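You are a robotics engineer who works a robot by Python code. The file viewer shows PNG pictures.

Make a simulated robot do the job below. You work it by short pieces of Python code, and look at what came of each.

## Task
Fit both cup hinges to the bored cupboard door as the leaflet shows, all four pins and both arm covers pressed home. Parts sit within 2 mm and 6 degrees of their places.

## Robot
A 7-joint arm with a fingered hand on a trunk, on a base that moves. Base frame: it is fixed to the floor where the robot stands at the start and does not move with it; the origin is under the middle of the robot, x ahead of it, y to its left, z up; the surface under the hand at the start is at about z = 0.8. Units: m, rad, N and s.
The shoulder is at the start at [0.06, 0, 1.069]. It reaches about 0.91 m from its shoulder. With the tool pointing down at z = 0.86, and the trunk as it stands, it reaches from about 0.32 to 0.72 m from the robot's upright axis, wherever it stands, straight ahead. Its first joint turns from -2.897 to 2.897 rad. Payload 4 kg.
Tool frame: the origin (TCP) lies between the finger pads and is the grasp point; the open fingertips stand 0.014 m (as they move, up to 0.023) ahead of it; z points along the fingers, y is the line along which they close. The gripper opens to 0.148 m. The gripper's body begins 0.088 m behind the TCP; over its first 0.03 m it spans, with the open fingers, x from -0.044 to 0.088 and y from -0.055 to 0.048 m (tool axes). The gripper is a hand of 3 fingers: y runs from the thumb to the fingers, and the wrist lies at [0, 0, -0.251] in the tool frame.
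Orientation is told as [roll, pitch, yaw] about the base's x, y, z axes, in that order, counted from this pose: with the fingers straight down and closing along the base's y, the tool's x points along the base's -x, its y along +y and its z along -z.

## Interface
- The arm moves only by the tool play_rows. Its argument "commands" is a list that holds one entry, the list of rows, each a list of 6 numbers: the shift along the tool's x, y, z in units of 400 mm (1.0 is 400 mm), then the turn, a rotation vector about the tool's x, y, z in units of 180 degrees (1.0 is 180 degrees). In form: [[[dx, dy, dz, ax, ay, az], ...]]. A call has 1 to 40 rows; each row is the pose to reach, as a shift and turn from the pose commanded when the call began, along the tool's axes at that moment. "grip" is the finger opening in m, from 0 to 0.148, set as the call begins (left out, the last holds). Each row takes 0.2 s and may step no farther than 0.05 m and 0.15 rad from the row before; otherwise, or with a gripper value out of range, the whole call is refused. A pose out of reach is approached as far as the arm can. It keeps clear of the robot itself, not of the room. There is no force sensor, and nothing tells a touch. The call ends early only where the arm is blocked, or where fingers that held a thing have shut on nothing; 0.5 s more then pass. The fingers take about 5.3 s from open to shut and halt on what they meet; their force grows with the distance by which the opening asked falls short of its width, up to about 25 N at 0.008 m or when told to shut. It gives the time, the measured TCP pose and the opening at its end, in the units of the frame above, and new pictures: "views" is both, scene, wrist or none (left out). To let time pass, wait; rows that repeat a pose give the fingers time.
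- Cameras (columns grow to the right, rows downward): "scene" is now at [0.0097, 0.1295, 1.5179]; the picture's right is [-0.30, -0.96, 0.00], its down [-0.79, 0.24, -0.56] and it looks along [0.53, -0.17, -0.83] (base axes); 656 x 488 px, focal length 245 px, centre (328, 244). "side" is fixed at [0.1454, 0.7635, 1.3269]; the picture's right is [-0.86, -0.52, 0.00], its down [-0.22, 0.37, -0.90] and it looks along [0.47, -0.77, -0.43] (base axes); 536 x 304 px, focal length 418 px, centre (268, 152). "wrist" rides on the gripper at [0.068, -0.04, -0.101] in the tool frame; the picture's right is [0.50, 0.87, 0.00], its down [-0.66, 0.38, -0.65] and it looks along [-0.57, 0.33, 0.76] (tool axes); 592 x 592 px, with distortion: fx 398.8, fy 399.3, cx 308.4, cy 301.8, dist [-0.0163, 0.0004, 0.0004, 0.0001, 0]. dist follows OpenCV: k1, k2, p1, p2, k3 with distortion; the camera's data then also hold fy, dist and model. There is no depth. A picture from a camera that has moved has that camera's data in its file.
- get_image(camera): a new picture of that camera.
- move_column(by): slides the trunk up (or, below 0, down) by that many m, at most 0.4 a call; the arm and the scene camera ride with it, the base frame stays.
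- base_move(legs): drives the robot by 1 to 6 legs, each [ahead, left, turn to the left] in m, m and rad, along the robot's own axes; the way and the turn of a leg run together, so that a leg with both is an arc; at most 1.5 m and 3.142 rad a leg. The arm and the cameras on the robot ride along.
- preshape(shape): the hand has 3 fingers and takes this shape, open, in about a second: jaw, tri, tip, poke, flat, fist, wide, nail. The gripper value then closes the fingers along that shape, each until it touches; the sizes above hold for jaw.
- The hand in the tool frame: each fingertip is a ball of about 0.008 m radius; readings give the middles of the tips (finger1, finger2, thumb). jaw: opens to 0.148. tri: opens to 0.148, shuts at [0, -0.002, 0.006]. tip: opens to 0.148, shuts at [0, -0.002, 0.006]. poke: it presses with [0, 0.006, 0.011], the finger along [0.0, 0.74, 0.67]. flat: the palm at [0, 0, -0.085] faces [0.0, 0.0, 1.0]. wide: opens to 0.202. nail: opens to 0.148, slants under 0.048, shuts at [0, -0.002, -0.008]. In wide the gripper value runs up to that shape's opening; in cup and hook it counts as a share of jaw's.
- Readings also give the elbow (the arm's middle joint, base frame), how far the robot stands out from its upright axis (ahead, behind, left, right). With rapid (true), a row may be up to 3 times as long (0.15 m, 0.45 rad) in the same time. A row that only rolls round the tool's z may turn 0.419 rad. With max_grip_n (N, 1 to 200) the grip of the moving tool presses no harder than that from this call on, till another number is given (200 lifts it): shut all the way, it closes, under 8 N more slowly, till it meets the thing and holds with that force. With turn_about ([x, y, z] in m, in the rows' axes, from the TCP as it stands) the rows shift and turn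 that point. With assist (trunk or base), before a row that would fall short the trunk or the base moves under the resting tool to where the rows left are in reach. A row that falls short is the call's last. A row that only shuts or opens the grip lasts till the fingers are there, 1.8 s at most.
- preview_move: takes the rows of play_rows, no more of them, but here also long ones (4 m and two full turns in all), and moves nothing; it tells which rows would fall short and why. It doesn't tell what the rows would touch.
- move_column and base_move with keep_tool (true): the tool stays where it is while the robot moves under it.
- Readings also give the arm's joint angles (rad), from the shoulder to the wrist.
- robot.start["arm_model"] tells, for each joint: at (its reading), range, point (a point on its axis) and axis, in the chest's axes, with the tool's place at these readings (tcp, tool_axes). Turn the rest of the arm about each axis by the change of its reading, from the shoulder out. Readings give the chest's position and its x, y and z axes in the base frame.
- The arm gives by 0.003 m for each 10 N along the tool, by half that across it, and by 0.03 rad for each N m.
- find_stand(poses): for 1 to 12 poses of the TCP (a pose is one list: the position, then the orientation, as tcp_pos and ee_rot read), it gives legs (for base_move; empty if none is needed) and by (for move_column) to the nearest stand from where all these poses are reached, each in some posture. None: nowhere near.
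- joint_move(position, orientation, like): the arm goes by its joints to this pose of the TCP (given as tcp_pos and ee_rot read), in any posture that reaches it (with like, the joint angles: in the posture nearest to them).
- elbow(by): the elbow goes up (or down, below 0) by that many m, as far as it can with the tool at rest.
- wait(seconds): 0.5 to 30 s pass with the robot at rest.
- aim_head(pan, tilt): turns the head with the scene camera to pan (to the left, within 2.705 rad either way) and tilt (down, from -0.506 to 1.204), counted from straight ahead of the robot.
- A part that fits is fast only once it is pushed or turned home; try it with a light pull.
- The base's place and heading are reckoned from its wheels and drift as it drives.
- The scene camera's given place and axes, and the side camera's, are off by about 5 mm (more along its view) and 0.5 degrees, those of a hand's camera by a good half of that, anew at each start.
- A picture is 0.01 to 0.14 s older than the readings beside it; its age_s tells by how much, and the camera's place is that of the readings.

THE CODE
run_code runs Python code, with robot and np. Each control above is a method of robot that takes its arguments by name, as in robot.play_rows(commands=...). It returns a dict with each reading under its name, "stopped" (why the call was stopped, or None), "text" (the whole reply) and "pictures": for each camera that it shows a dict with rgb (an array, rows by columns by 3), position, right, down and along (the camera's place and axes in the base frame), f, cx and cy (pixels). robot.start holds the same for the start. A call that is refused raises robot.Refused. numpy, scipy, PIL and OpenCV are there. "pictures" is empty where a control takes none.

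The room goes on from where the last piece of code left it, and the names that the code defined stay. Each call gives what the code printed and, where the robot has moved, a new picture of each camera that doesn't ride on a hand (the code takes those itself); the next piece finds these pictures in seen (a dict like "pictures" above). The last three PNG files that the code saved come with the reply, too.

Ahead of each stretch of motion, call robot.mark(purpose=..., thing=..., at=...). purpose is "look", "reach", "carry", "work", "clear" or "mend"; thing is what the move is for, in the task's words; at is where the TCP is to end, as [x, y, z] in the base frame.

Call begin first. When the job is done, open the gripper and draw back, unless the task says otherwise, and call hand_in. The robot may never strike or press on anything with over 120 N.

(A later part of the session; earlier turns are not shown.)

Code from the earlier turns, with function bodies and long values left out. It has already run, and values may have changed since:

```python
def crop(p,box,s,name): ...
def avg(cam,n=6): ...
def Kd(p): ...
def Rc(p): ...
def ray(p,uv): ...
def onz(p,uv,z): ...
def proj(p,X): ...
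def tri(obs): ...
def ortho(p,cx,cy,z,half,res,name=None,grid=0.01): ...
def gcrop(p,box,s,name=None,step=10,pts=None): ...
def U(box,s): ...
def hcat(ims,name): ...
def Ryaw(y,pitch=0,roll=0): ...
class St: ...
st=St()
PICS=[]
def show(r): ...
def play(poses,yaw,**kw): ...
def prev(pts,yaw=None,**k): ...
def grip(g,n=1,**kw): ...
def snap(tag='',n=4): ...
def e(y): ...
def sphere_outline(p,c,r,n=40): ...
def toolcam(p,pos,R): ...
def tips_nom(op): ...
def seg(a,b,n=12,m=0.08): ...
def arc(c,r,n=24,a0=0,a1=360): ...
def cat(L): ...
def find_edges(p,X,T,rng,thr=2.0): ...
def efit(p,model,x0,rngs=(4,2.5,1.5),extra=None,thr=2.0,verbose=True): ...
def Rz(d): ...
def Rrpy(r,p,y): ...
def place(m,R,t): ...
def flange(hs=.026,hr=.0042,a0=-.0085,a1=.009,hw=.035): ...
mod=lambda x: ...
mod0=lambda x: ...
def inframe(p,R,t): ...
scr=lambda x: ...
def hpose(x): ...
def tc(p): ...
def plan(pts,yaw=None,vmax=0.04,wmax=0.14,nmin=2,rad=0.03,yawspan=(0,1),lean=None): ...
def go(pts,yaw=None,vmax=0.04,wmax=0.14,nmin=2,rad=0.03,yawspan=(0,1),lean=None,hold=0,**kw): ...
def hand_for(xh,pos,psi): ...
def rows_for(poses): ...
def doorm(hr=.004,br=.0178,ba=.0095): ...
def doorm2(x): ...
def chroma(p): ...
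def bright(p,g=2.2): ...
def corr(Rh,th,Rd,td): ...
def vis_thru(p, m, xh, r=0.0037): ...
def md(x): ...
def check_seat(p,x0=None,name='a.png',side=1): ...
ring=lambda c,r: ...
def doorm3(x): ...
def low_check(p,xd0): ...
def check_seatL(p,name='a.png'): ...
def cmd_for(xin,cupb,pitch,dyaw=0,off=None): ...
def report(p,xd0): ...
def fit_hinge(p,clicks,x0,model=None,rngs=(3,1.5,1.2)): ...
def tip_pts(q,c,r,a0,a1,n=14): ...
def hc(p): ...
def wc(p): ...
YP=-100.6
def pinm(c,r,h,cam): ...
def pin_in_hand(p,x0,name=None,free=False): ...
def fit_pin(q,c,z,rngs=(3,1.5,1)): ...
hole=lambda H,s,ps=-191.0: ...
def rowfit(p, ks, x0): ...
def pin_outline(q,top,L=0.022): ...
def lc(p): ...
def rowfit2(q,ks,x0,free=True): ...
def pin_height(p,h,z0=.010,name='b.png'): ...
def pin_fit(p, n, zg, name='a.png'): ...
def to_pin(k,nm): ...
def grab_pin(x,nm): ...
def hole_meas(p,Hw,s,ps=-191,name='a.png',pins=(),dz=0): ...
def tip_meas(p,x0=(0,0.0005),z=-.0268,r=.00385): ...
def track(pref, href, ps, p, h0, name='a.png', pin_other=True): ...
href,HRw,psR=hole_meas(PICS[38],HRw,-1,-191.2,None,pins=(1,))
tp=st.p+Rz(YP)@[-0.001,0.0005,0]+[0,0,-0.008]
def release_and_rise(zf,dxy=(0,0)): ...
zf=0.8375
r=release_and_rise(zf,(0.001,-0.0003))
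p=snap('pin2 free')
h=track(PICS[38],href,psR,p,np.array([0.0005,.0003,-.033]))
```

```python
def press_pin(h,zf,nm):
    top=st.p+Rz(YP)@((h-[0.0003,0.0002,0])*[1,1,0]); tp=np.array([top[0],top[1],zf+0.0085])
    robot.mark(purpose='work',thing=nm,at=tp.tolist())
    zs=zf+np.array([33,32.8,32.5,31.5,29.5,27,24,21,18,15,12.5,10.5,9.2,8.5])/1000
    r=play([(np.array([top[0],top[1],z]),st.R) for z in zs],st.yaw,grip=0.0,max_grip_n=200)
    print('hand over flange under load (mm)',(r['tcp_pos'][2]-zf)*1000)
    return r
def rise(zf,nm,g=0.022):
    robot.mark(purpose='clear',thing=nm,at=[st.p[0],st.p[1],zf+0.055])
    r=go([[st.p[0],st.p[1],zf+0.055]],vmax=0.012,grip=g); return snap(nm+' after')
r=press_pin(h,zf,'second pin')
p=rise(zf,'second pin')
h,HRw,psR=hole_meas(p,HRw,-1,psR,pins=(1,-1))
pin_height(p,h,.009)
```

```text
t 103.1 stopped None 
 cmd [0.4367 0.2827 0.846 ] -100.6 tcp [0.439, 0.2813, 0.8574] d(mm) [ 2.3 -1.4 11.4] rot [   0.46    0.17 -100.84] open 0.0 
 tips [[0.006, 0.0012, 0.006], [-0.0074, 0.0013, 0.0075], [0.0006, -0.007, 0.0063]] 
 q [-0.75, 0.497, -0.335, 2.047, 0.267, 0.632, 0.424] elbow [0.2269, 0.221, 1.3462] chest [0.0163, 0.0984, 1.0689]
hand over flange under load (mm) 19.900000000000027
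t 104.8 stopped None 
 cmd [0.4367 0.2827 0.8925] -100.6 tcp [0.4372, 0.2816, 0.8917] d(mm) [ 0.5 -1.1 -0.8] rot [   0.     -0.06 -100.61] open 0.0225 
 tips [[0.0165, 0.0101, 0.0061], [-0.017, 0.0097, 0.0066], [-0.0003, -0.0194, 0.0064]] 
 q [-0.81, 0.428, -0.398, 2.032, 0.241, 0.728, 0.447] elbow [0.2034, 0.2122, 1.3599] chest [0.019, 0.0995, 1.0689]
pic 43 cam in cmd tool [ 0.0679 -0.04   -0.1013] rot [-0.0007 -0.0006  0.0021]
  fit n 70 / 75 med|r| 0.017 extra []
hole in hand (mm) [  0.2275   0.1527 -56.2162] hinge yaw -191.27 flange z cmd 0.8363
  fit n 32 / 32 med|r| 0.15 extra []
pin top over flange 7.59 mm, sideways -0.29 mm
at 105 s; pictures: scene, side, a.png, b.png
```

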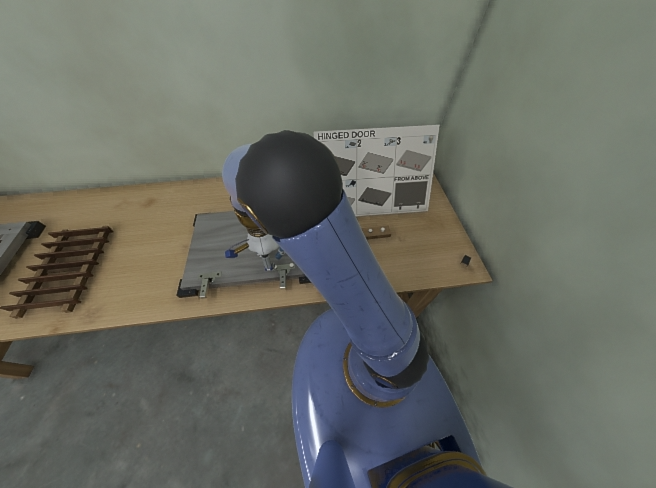

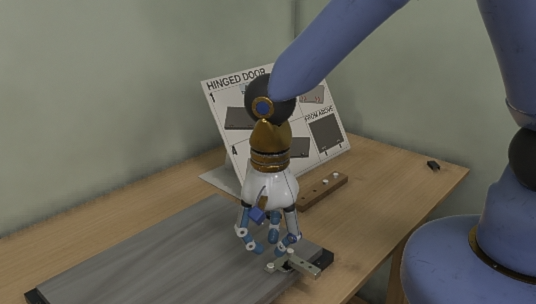

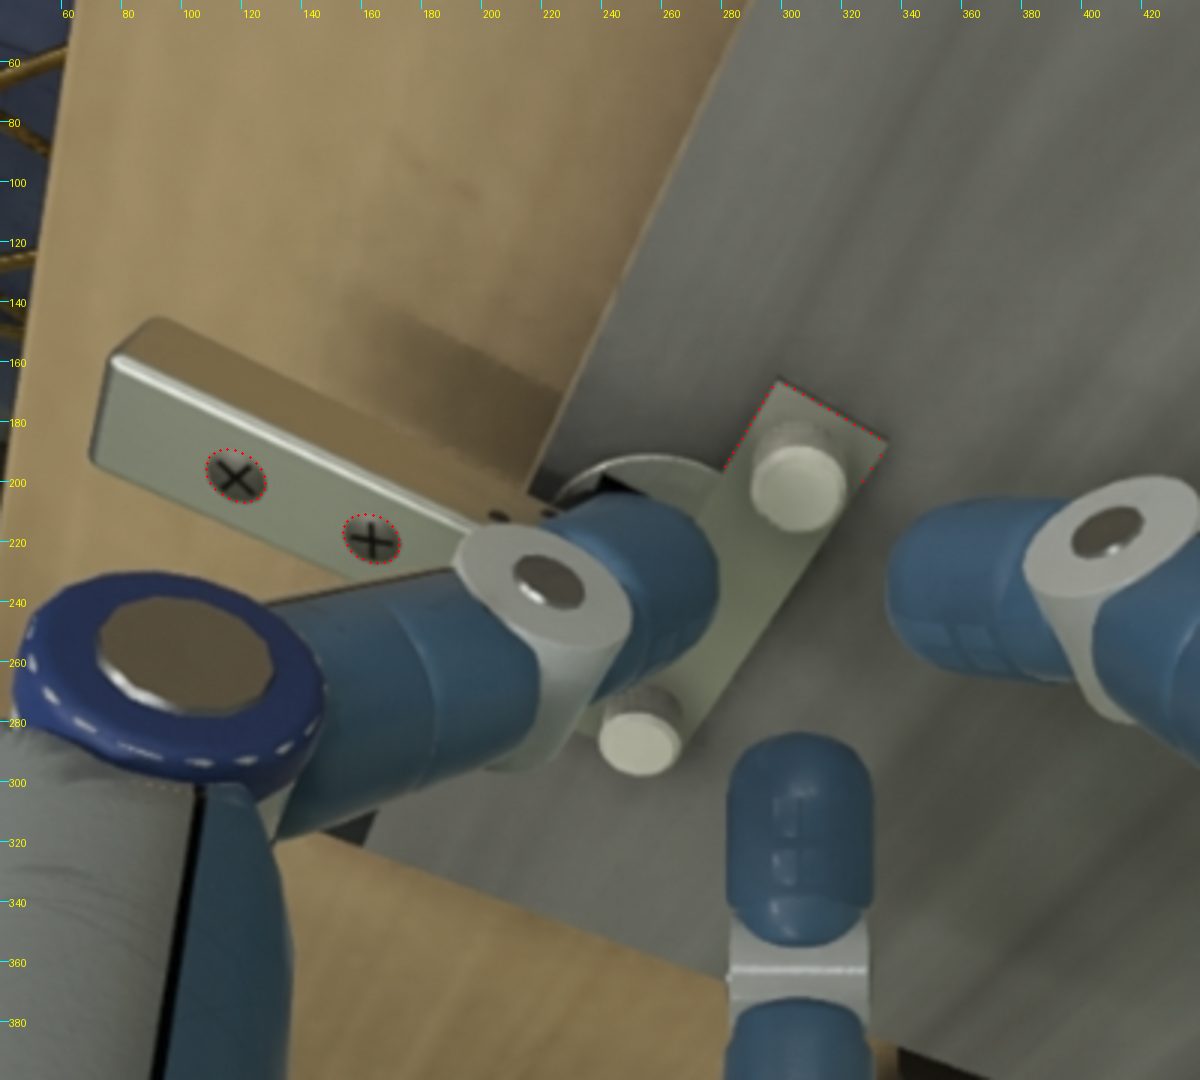

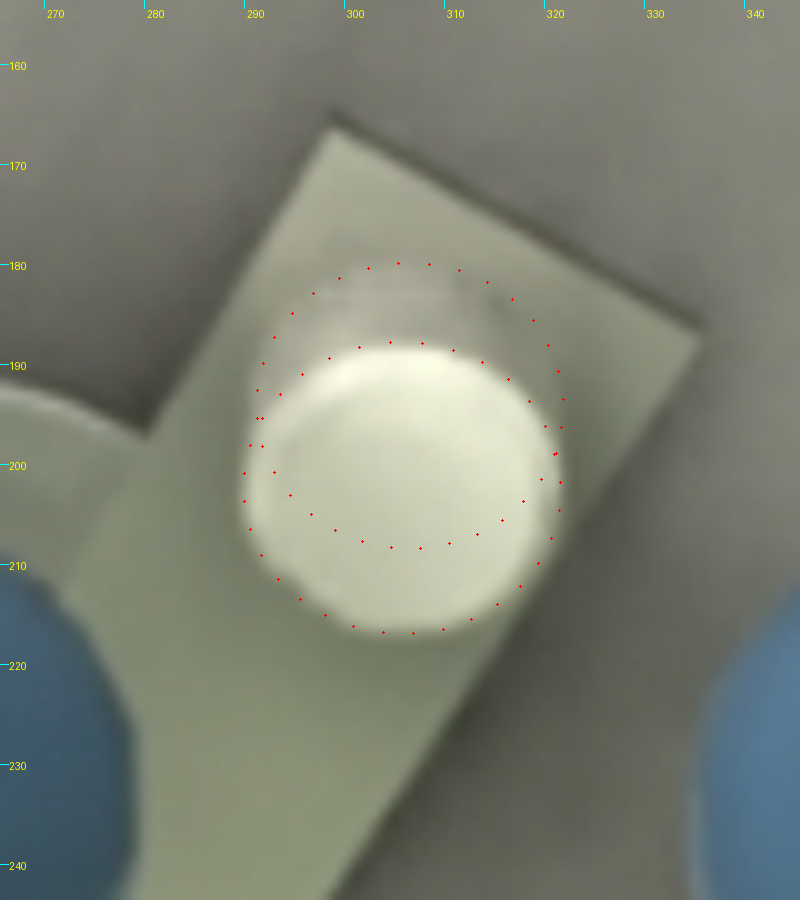

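```python
pincmd=[np.array([0.5005,-0.0220,0.8335])+Rz(YP)@[0.0008,-0.0003,0]+(k-1)*0.045*e(YP-0.13) for k in range(4)]
x=to_pin(2,'third pin')
def down_to_pin(x,k,nm):
    tp=st.p+Rz(YP)@(x-[0.0002,0.0004,-0.0082])
    r=go([tp+[0,0,0.009],tp],vmax=0.005,rad=0.002)
    p=snap(nm+' pre'); return pin_fit(p,4-k,-0.0092,'b.png')
x=down_to_pin(x,2,'third pin')
```

```text
t 108.1 stopped None 
 cmd [ 0.4917 -0.0669  0.8495] -100.6 tcp [0.4911, -0.0684, 0.8465] d(mm) [-0.6 -1.5 -3. ] rot [   0.     -0.06 -100.61] open 0.0224 
 tips [[0.0165, 0.0101, 0.0061], [-0.017, 0.0097, 0.0066], [-0.0003, -0.0194, 0.0064]] 
 q [0.052, 0.623, -0.419, 1.888, 0.37, 0.707, -0.501] elbow [0.3014, 0.0725, 1.3263] chest [0.019, 0.0996, 1.0685]
pic 44 cam in cmd tool [ 0.0681 -0.0416 -0.0979] rot [ 0.0001 -0.0014  0.0023]
  fit n 87 / 88 med|r| 0.104 extra [-0.81]
pin top in hand [  0.1697   0.5396 -22.8427]
t 109.6 stopped None 
 cmd [ 0.4918 -0.0669  0.8349] -100.6 tcp [0.4909, -0.0681, 0.8365] d(mm) [-0.9 -1.2  1.6] rot [   0.     -0.06 -100.61] open 0.0224 
 tips [[0.0165, 0.0101, 0.0061], [-0.017, 0.0097, 0.0066], [-0.0003, -0.0194, 0.0064]] 
 q [0.065, 0.648, -0.403, 1.89, 0.382, 0.679, -0.511] elbow [0.3077, 0.0709, 1.3171] chest [0.0191, 0.0996, 1.0685]
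pic 45 cam in cmd tool [ 0.0677 -0.0426 -0.1001] rot [-0.0026 -0.0034  0.0004]
  fit n 88 / 88 med|r| 0.09 extra [-0.77]
pin top in hand [ -0.0576   0.3654 -10.4795]
at 110 s; pictures: scene, side, a.png, b.png
```

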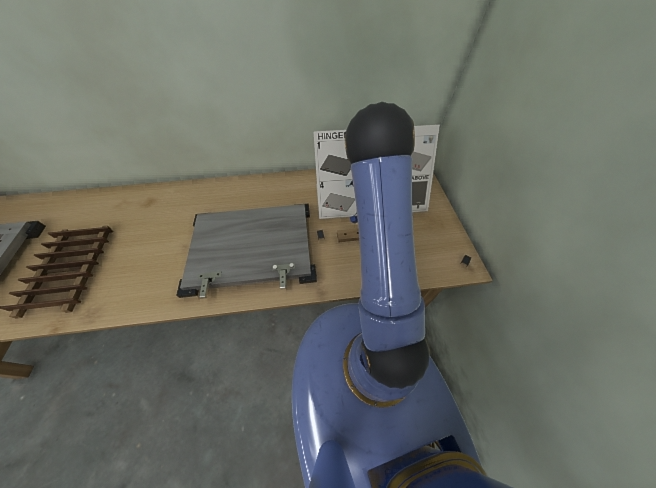

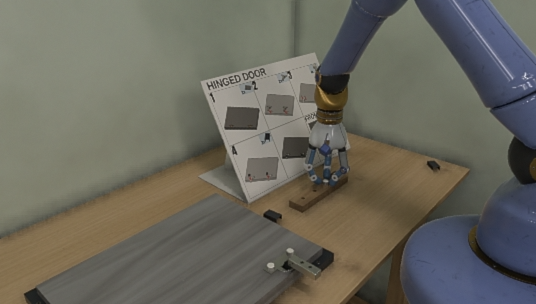

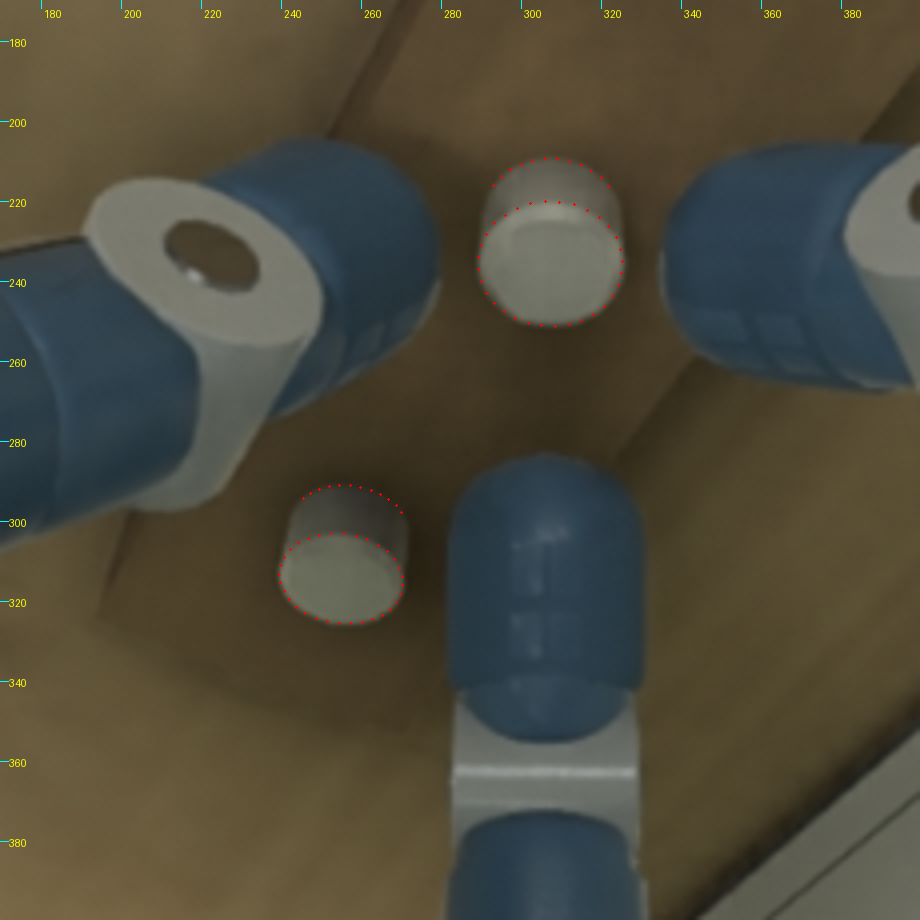

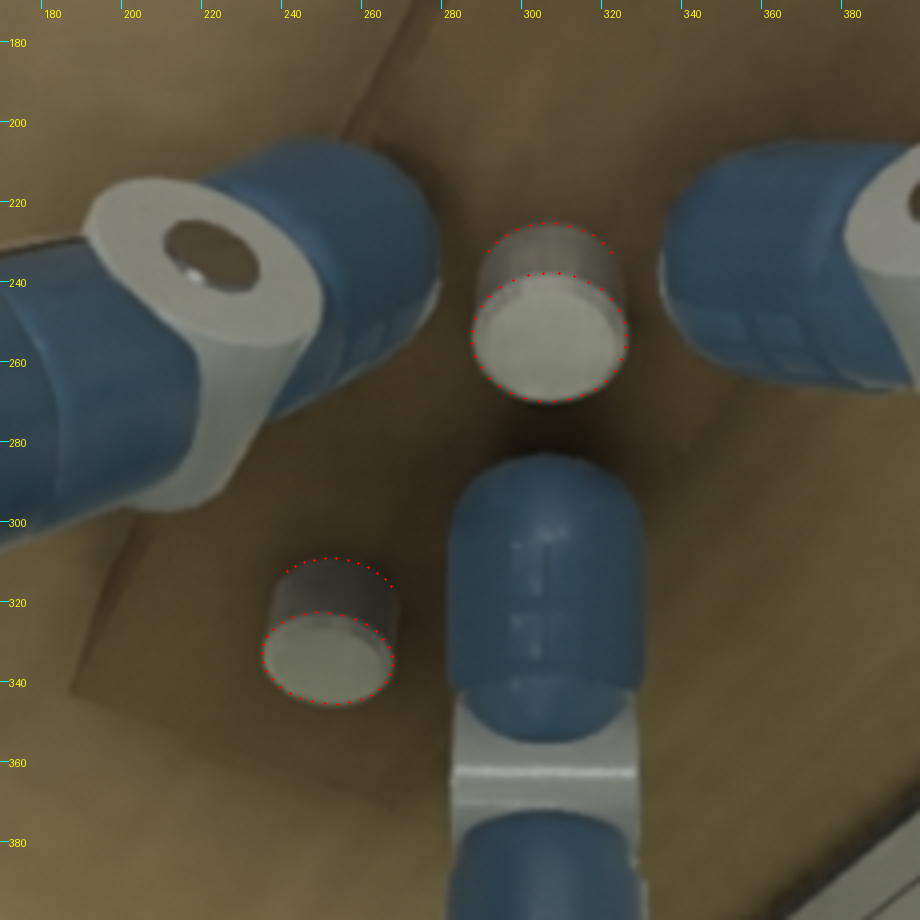

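```python
HLw=HRw+0.2297*e(-190.63-90); print(HLw)
def close_lift(nm,at,dz,dxy=(0,0)):
    if dz: go([st.p+Rz(YP)@[dxy[0],dxy[1],dz]],vmax=0.003,nmin=1)
    r=grip(0.0,max_grip_n=8); p0=snap(nm+' gripped')
    robot.mark(purpose='carry',thing=nm,at=[at[0],at[1],0.855])
    r=go([st.p+[0,0,0.0095]],vmax=0.004); p=snap(nm+' half')
    hcat([gcrop(bright(p_,1.6),(273,200,345,290),7,None,10) for p_ in (PICS[25],p0,p)],'a.png'); return p
h3=hole(HLw,1,-190.8)
p=close_lift('third pin',h3,-0.002)
```

```text
[0.4741 0.4827 0.8363]
t 110.1 stopped None 
 cmd [ 0.4918 -0.0669  0.8329] -100.6 tcp [0.491, -0.0683, 0.8339] d(mm) [-0.8 -1.4  1. ] rot [   0.     -0.17 -100.61] open 0.0224 
 tips [[0.0165, 0.0101, 0.0061], [-0.0161, 0.0093, 0.006], [-0.0003, -0.0194, 0.0064]] 
 q [0.066, 0.653, -0.401, 1.89, 0.386, 0.674, -0.511] elbow [0.3097, 0.0696, 1.3138] chest [0.0191, 0.0996, 1.0686]
t 111.5 stopped None 
 cmd [ 0.4918 -0.0669  0.8329] -100.6 tcp [0.491, -0.0682, 0.8341] d(mm) [-0.8 -1.3  1.2] rot [   0.     -0.17 -100.61] open 0.0127 
 tips [[0.0103, 0.0056, 0.0055], [-0.0084, 0.0038, 0.005], [-0.0001, -0.0137, 0.0059]] 
 q [0.066, 0.651, -0.401, 1.89, 0.384, 0.674, -0.511] elbow [0.3097, 0.0696, 1.3138] chest [0.0191, 0.0996, 1.0685]
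pic 46 cam in cmd tool [ 0.0667 -0.0413 -0.1012] rot [-0.0006 -0.002   0.0017]
t 112.6 stopped None 
 cmd [ 0.4918 -0.0669  0.8424] -100.6 tcp [0.491, -0.0683, 0.8429] d(mm) [-0.8 -1.4  0.5] rot [   0.     -0.06 -100.61] open 0.0132 
 tips [[0.0103, 0.0056, 0.0055], [-0.0084, 0.0038, 0.005], [-0.0001, -0.0137, 0.0059]] 
 q [0.059, 0.634, -0.41, 1.888, 0.374, 0.695, -0.504] elbow [0.3026, 0.0701, 1.3217] chest [0.019, 0.0996, 1.0685]
pic 47 cam in cmd tool [ 0.0667 -0.042  -0.1   ] rot [-0.001  -0.0013  0.0004]
at 113 s; pictures: scene, side, a.png
```

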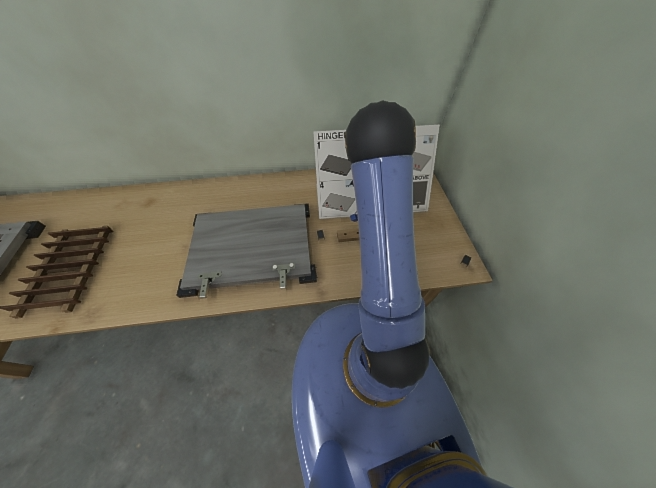

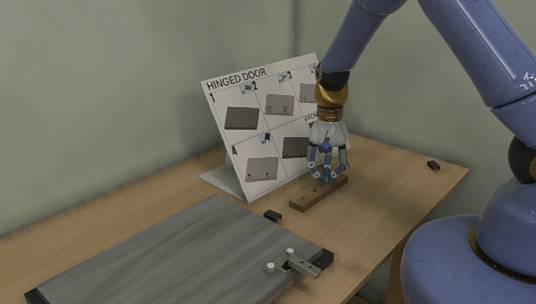

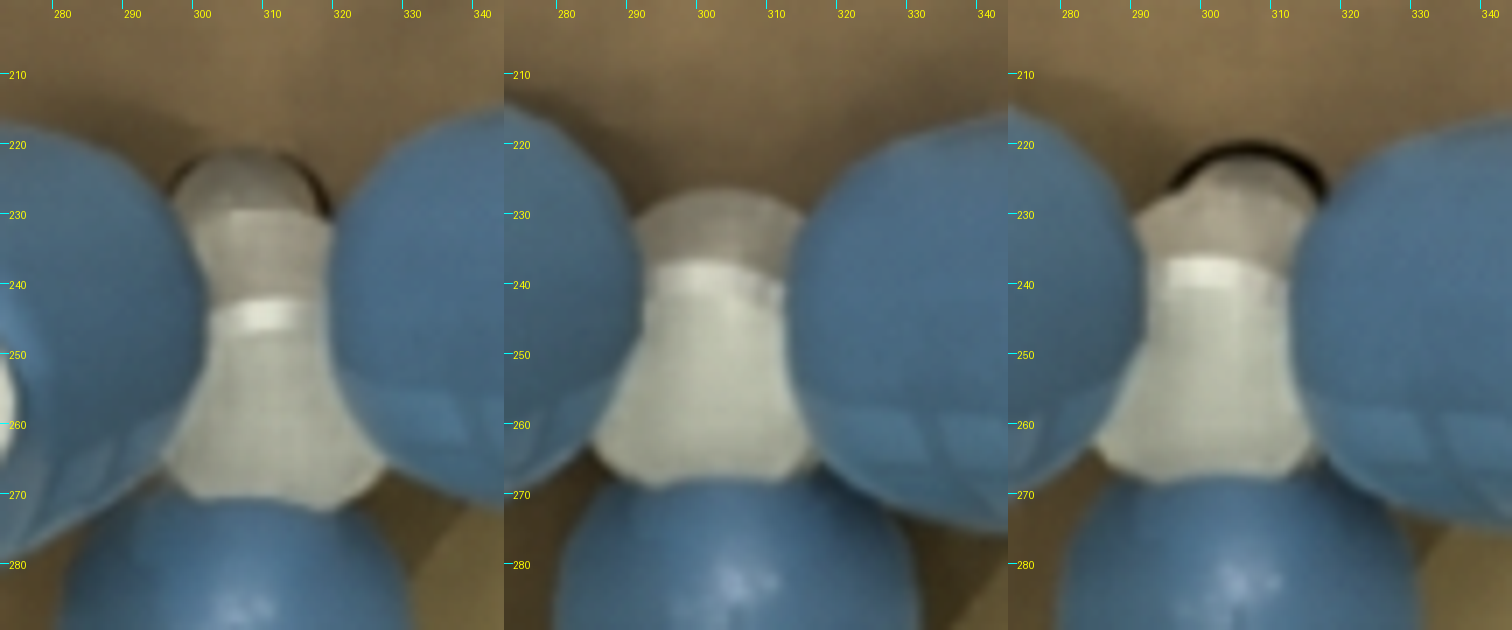

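```python
tp=st.p+[0,0,-0.0092]
robot.mark(purpose='mend',thing='third pin',at=tp.tolist())
r=go([tp],vmax=0.004)
r=grip(0.017)
p=snap('pin3 back'); x=pin_fit(p,2,-0.0092,'b.png')
```

```text
t 113.7 stopped None 
 cmd [ 0.4918 -0.0669  0.8332] -100.6 tcp [0.491, -0.0681, 0.8332] d(mm) [-0.8 -1.2  0. ] rot [   0.     -0.17 -100.61] open 0.0133 
 tips [[0.0103, 0.0056, 0.0055], [-0.0084, 0.0038, 0.005], [-0.0001, -0.0137, 0.0059]] 
 q [0.066, 0.651, -0.4, 1.89, 0.382, 0.674, -0.51] elbow [0.3078, 0.0665, 1.3134] chest [0.019, 0.0995, 1.0686]
t 114.4 stopped None 
 cmd [ 0.4918 -0.0669  0.8332] -100.6 tcp [0.491, -0.0677, 0.833] d(mm) [-0.8 -0.8 -0.2] rot [   0.     -0.17 -100.61] open 0.0145 
 tips [[0.0105, 0.0061, 0.0063], [-0.0101, 0.0056, 0.0047], [0.0003, -0.0161, 0.0045]] 
 q [0.066, 0.651, -0.4, 1.892, 0.382, 0.674, -0.51] elbow [0.3079, 0.0655, 1.3148] chest [0.0191, 0.0995, 1.0685]
pic 48 cam in cmd tool [ 0.0678 -0.041  -0.1014] rot [ 0.0005 -0.0027  0.0007]
  fit n 71 / 88 med|r| 0.354 extra [1.14]
pin top in hand [-0.3149 -0.4359 -7.2992]
at 115 s; pictures: scene, side, b.png
```

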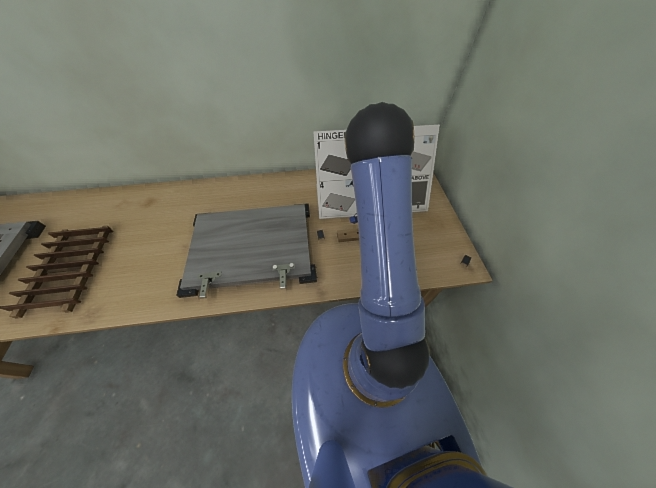

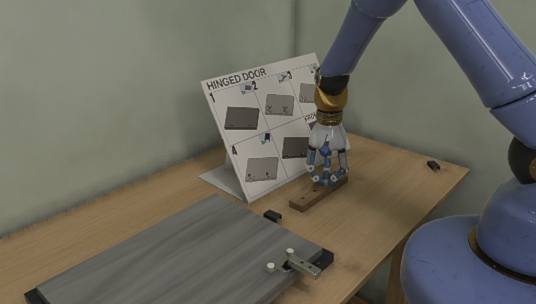

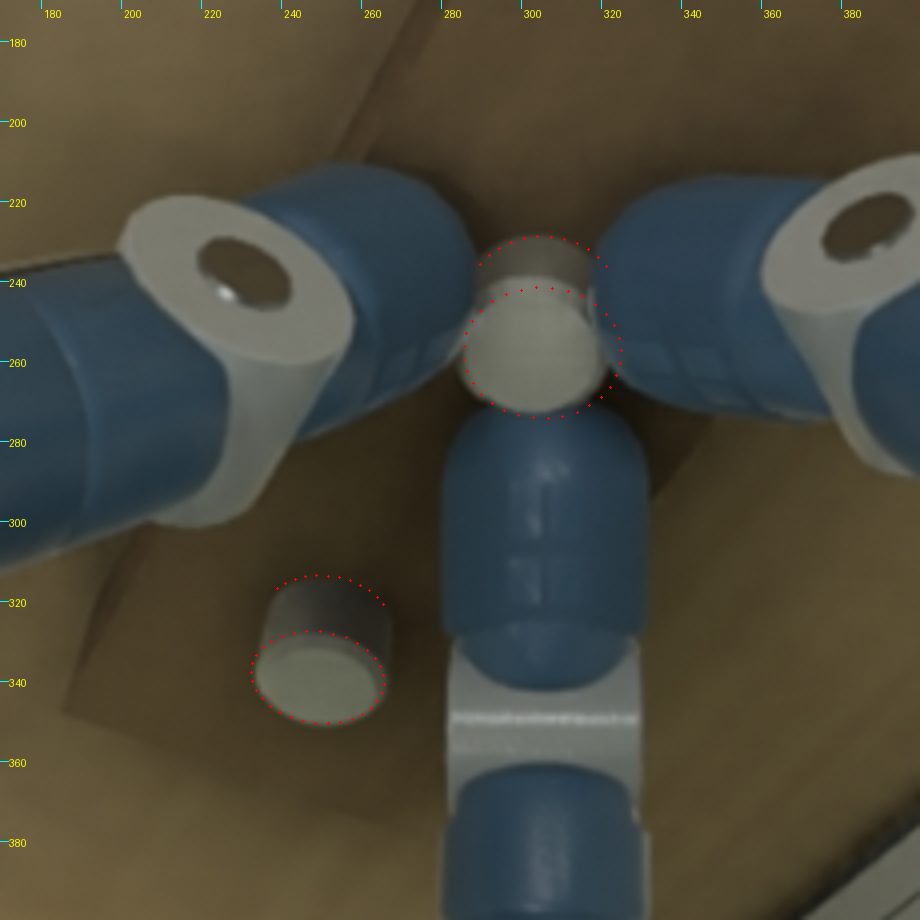

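```python
r=go([st.p+[0,0,0.002]],vmax=0.002)
p=snap('pin3 back2'); x=pin_fit(p,2,-0.0098,'b.png')
```

```text
t 115.4 stopped None 
 cmd [ 0.4918 -0.0669  0.8352] -100.6 tcp [0.491, -0.068, 0.8356] d(mm) [-0.8 -1.1  0.4] rot [   0.     -0.17 -100.61] open 0.0159 
 tips [[0.0109, 0.0072, 0.0053], [-0.0101, 0.0056, 0.0047], [-0.0001, -0.0145, 0.0049]] 
 q [0.066, 0.648, -0.401, 1.892, 0.38, 0.677, -0.51] elbow [0.3035, 0.0696, 1.3152] chest [0.0191, 0.0996, 1.0685]
pic 49 cam in cmd tool [ 0.0665 -0.0416 -0.1011] rot [-0.0023 -0.0002  0.0002]
  fit n 79 / 88 med|r| 0.244 extra [-0.94]
pin top in hand [  0.6355   0.7452 -11.3718]
at 116 s; pictures: scene, side, b.png
```

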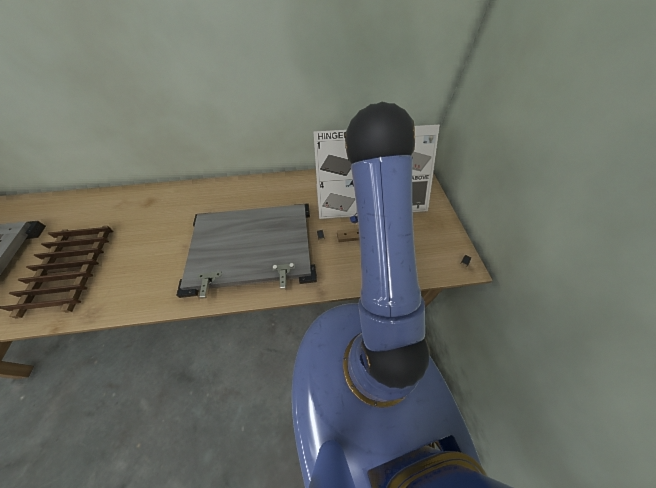

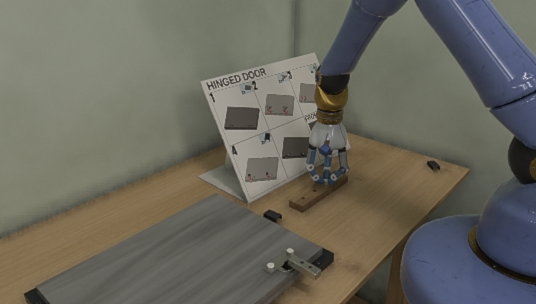

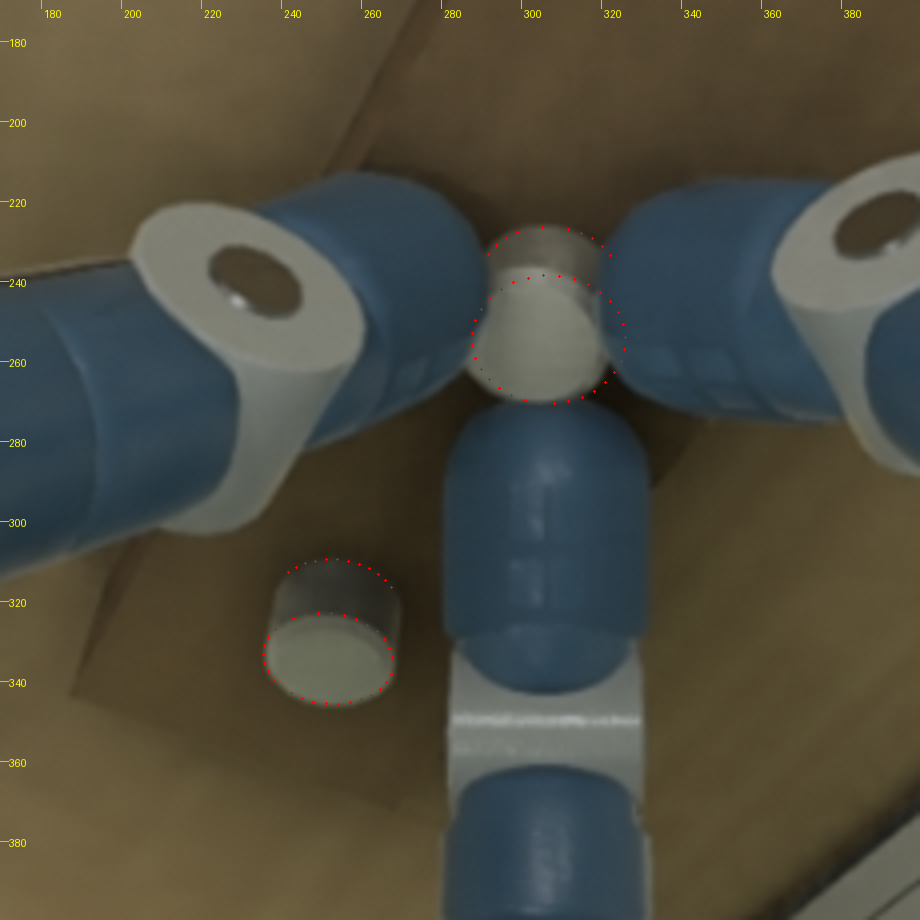

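```python
r=grip(0.0205)
p=snap('pin3 back3'); x=pin_fit(p,2,-0.0102,'b.png')
```

```text
t 116.4 stopped None 
 cmd [ 0.4918 -0.0669  0.8352] -100.6 tcp [0.4911, -0.068, 0.8355] d(mm) [-0.7 -1.1  0.3] rot [   0.     -0.17 -100.61] open 0.0193 
 tips [[0.0146, 0.0093, 0.0056], [-0.0154, 0.0088, 0.0059], [-0.0004, -0.0167, 0.0057]] 
 q [0.066, 0.648, -0.401, 1.89, 0.38, 0.677, -0.51] elbow [0.3085, 0.0674, 1.3165] chest [0.0191, 0.0996, 1.0685]
pic 50 cam in cmd tool [ 0.0665 -0.0415 -0.101 ] rot [-0.0023 -0.0002  0.0002]
  fit n 88 / 88 med|r| 0.31 extra [0.16]
pin top in hand [-0.6632 -0.2452 -9.926 ]
at 116 s; pictures: scene, side, b.png
```

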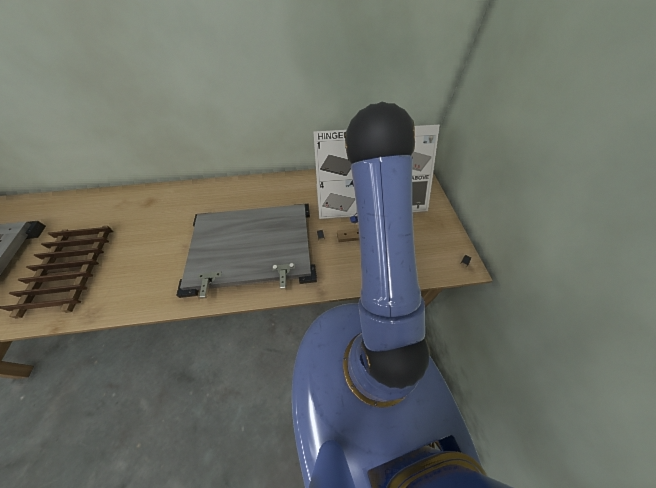

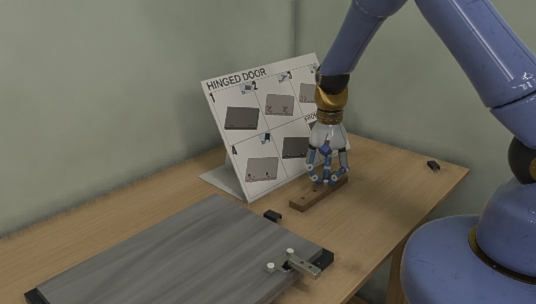

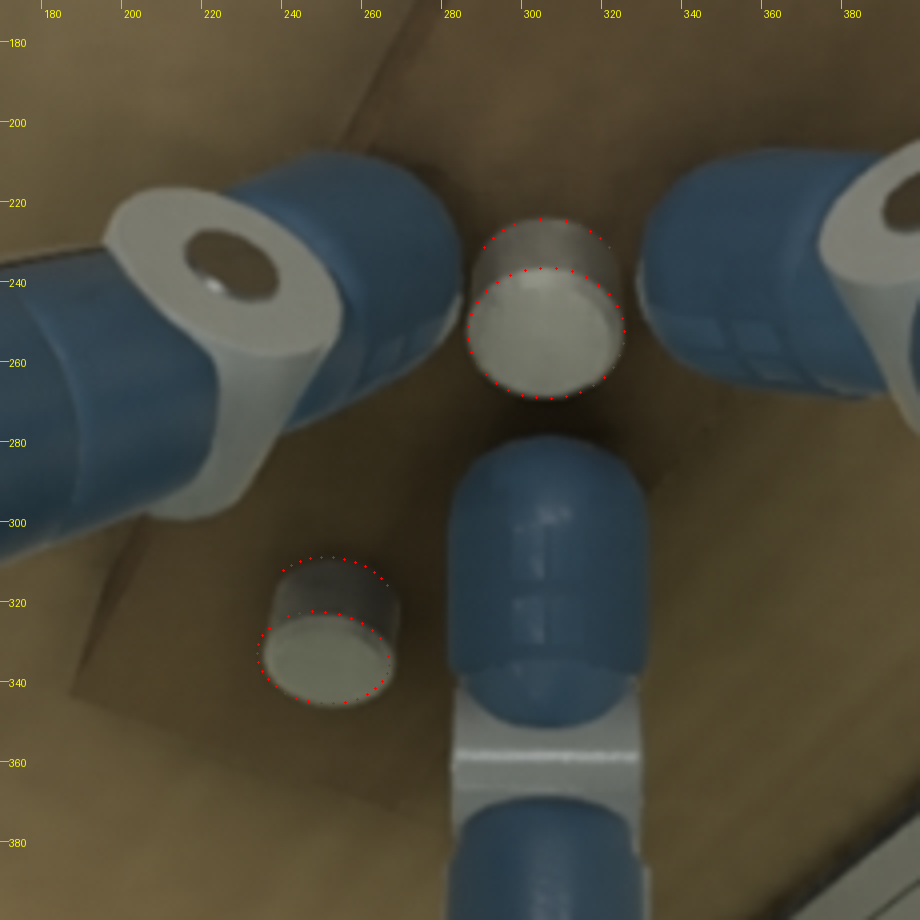

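```python
p=close_lift('third pin',h3,-0.0015,(-0.0004,-0.0004))
```

```text
t 116.9 stopped None 
 cmd [ 0.4915 -0.0665  0.8337] -100.6 tcp [0.4915, -0.0663, 0.8339] d(mm) [-0.   0.2  0.2] rot [   0.     -0.17 -100.61] open 0.02 
 tips [[0.0146, 0.0093, 0.0056], [-0.0154, 0.0088, 0.0059], [-0.0001, -0.018, 0.0061]] 
 q [0.065, 0.651, -0.4, 1.892, 0.382, 0.675, -0.508] elbow [0.3085, 0.0674, 1.3165] chest [0.0191, 0.0996, 1.0685]
t 117.9 stopped None 
 cmd [ 0.4915 -0.0665  0.8337] -100.6 tcp [0.4916, -0.0663, 0.8339] d(mm) [0.1 0.2 0.2] rot [   0.     -0.17 -100.61] open 0.0094 
 tips [[0.0109, 0.0054, 0.0051], [-0.0108, 0.006, 0.0066], [0.0, -0.0111, 0.0059]] 
 q [0.065, 0.649, -0.4, 1.892, 0.382, 0.675, -0.508] elbow [0.3085, 0.0674, 1.3165] chest [0.0192, 0.0996, 1.0685]
pic 51 cam in cmd tool [ 0.0673 -0.0402 -0.1002] rot [-0.0002 -0.0014  0.001 ]
t 119.0 stopped None 
 cmd [ 0.4915 -0.0665  0.8432] -100.6 tcp [0.4921, -0.0676, 0.8437] d(mm) [ 0.6 -1.1  0.5] rot [   0.     -0.06 -100.61] open 0.0093 
 tips [[0.0109, 0.0054, 0.0051], [-0.0103, 0.0055, 0.006], [0.0, -0.0111, 0.0059]] 
 q [0.058, 0.63, -0.408, 1.888, 0.37, 0.696, -0.497] elbow [0.3032, 0.0717, 1.3217] chest [0.019, 0.0996, 1.0685]
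pic 52 cam in cmd tool [ 0.067  -0.0408 -0.1011] rot [-0.001  -0.0031  0.002 ]
at 119 s; pictures: scene, side, a.png
```

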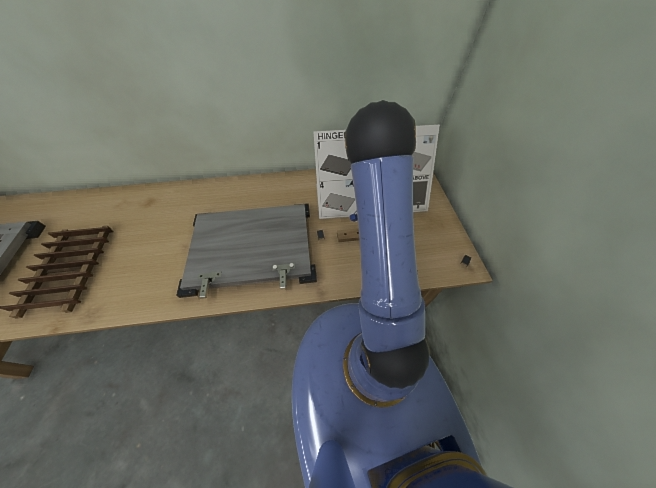

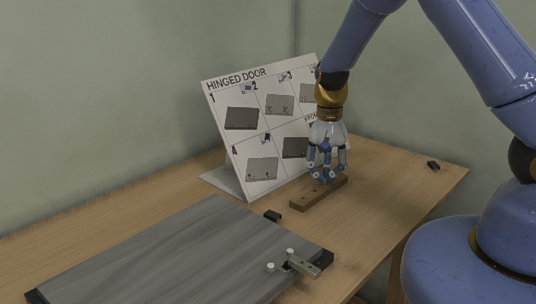

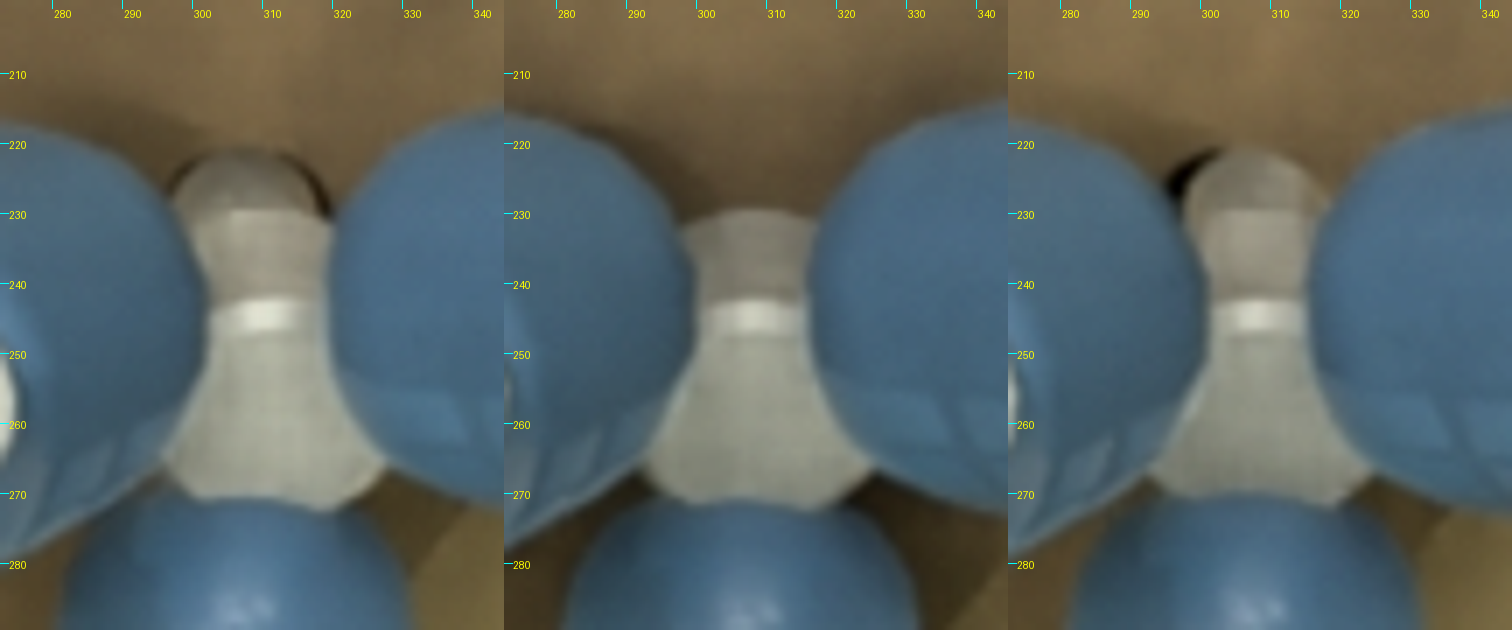

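```python
r=go([st.p+[0,0,0.052],h3+[0.002,-0.025,0.06],h3+[0,0,0.046]],vmax=0.032,rad=0.025)
p=snap('pin3 hover'); h,HLw,psL=hole_meas(p,HLw,1,-190.8)
t3,i3=tip_meas(p); i3.save('b.png')
```

```text
t 123.8 stopped None 
 cmd [0.4692 0.4571 0.8823] -100.6 tcp [0.4696, 0.4557, 0.8815] d(mm) [ 0.4 -1.4 -0.8] rot [   0.     -0.17 -100.61] open 0.0092 
 tips [[0.0099, 0.0058, 0.0056], [-0.0103, 0.0055, 0.006], [0.0, -0.0111, 0.0059]] 
 q [-0.97, 0.75, -0.344, 1.494, 0.284, 0.949, 0.73] elbow [0.2312, 0.302, 1.2905] chest [0.0182, 0.0998, 1.0689]
pic 53 cam in cmd tool [ 0.0675 -0.039  -0.0981] rot [-0.0023 -0.0013  0.0014]
  fit n 110 / 110 med|r| 0.005 extra []
hole in hand (mm) [ -0.2098  -0.5912 -43.9196] hinge yaw -190.61 flange z cmd 0.8384
  fit n 20 / 20 med|r| 0.106 extra []
tip in hand [-0.468   0.9112]
at 124 s; pictures: scene, side, a.png, b.png
```

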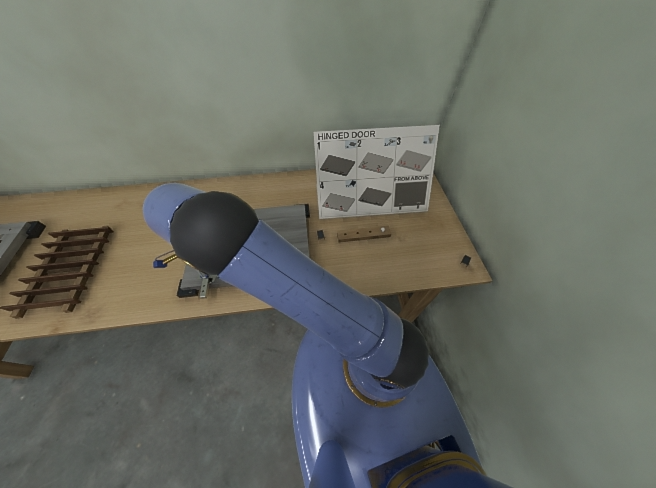

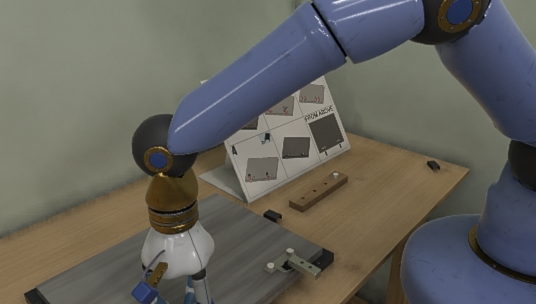

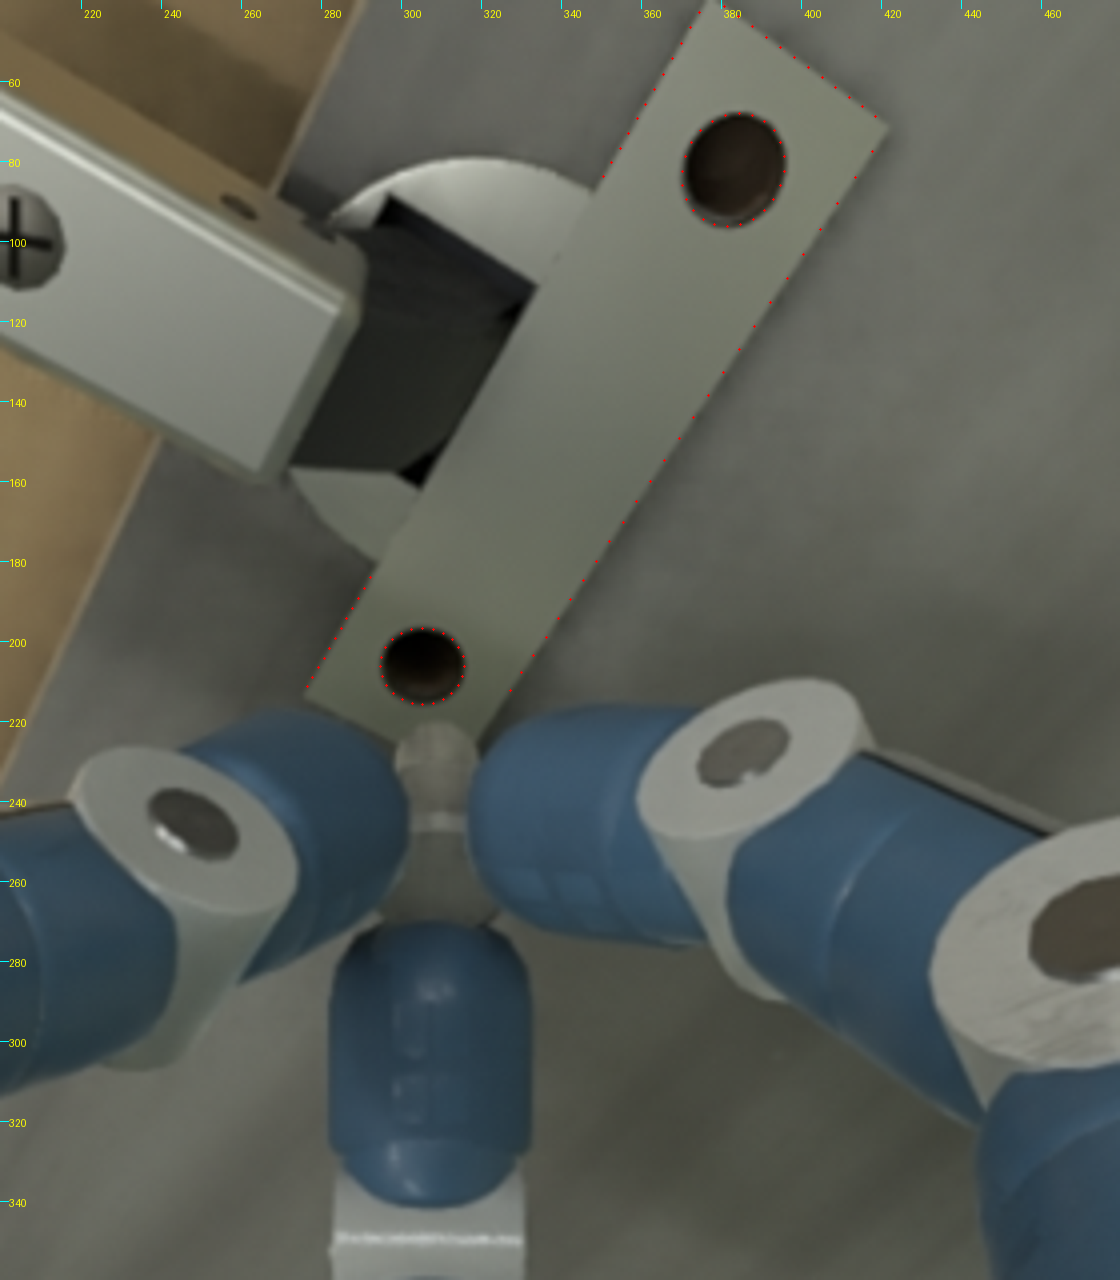

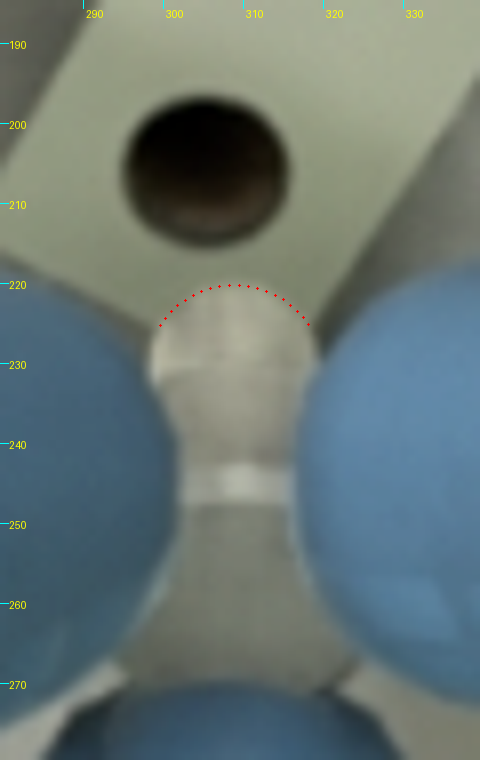

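```python
TIP=t3+[0.0002,0.0,0]
tp=st.p+Rz(YP)@(h-TIP)+[0,0,0.032]
r=go([tp+[0,0,0.004],tp],vmax=0.004,rad=0.002)
p=snap('pin3 low'); h,HLw,psL=hole_meas(p,HLw,1,psL); zfL=st.p[2]+h[2]
d=(h-TIP)*[1,1,0]; print('offset',d*1000)
if np.linalg.norm(d)<0.0012:
    tp=st.p+Rz(YP)@(0.75*d)+[0,0,h[2]+0.0245]
    r=go([tp+[0,0,0.0065],tp],vmax=0.002,rad=0.001)
    p2=snap('pin3 started'); h,_,psL=hole_meas(p2,HLw,1,psL)
    hcat([gcrop(bright(p_,1.6),(283,200,335,280),10,None,10) for p_ in (PICS[40],p,p2)],'b.png')
```

```text
t 125.3 stopped None 
 cmd [0.4677 0.4573 0.8704] -100.6 tcp [0.4669, 0.4564, 0.8696] d(mm) [-0.8 -0.9 -0.8] rot [   0.     -0.17 -100.61] open 0.0093 
 tips [[0.0105, 0.0058, 0.0048], [-0.0103, 0.0055, 0.006], [0.0, -0.0111, 0.0059]] 
 q [-0.97, 0.766, -0.337, 1.504, 0.29, 0.922, 0.73] elbow [0.2339, 0.3075, 1.2871] chest [0.0182, 0.0998, 1.0689]
pic 54 cam in cmd tool [ 0.0681 -0.041  -0.1002] rot [-0.0017 -0.0045  0.0024]
  fit n 80 / 80 med|r| 0.096 extra []
hole in hand (mm) [  0.3127   1.28   -32.4026] hinge yaw -190.71 flange z cmd 0.8380
offset [ 0.5807  0.3689 -0.    ]
t 127.0 stopped None 
 cmd [0.4679 0.4569 0.8625] -100.6 tcp [0.4683, 0.4571, 0.862] d(mm) [ 0.4  0.2 -0.5] rot [   0.     -0.06 -100.61] open 0.0092 
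 tips [[0.0105, 0.0058, 0.0048], [-0.0103, 0.0055, 0.006], [0.0, -0.0111, 0.0059]] 
 q [-0.965, 0.777, -0.333, 1.506, 0.293, 0.909, 0.724] elbow [0.2352, 0.3072, 1.2816] chest [0.0181, 0.0998, 1.0689]
pic 55 cam in cmd tool [ 0.0682 -0.0409 -0.1015] rot [-0.0005 -0.0025  0.0017]
  fit n 71 / 71 med|r| 0.092 extra []
hole in hand (mm) [ -0.002    0.0934 -25.9027] hinge yaw -190.72 flange z cmd 0.8366
at 127 s; pictures: scene, side, a.png, b.png
```

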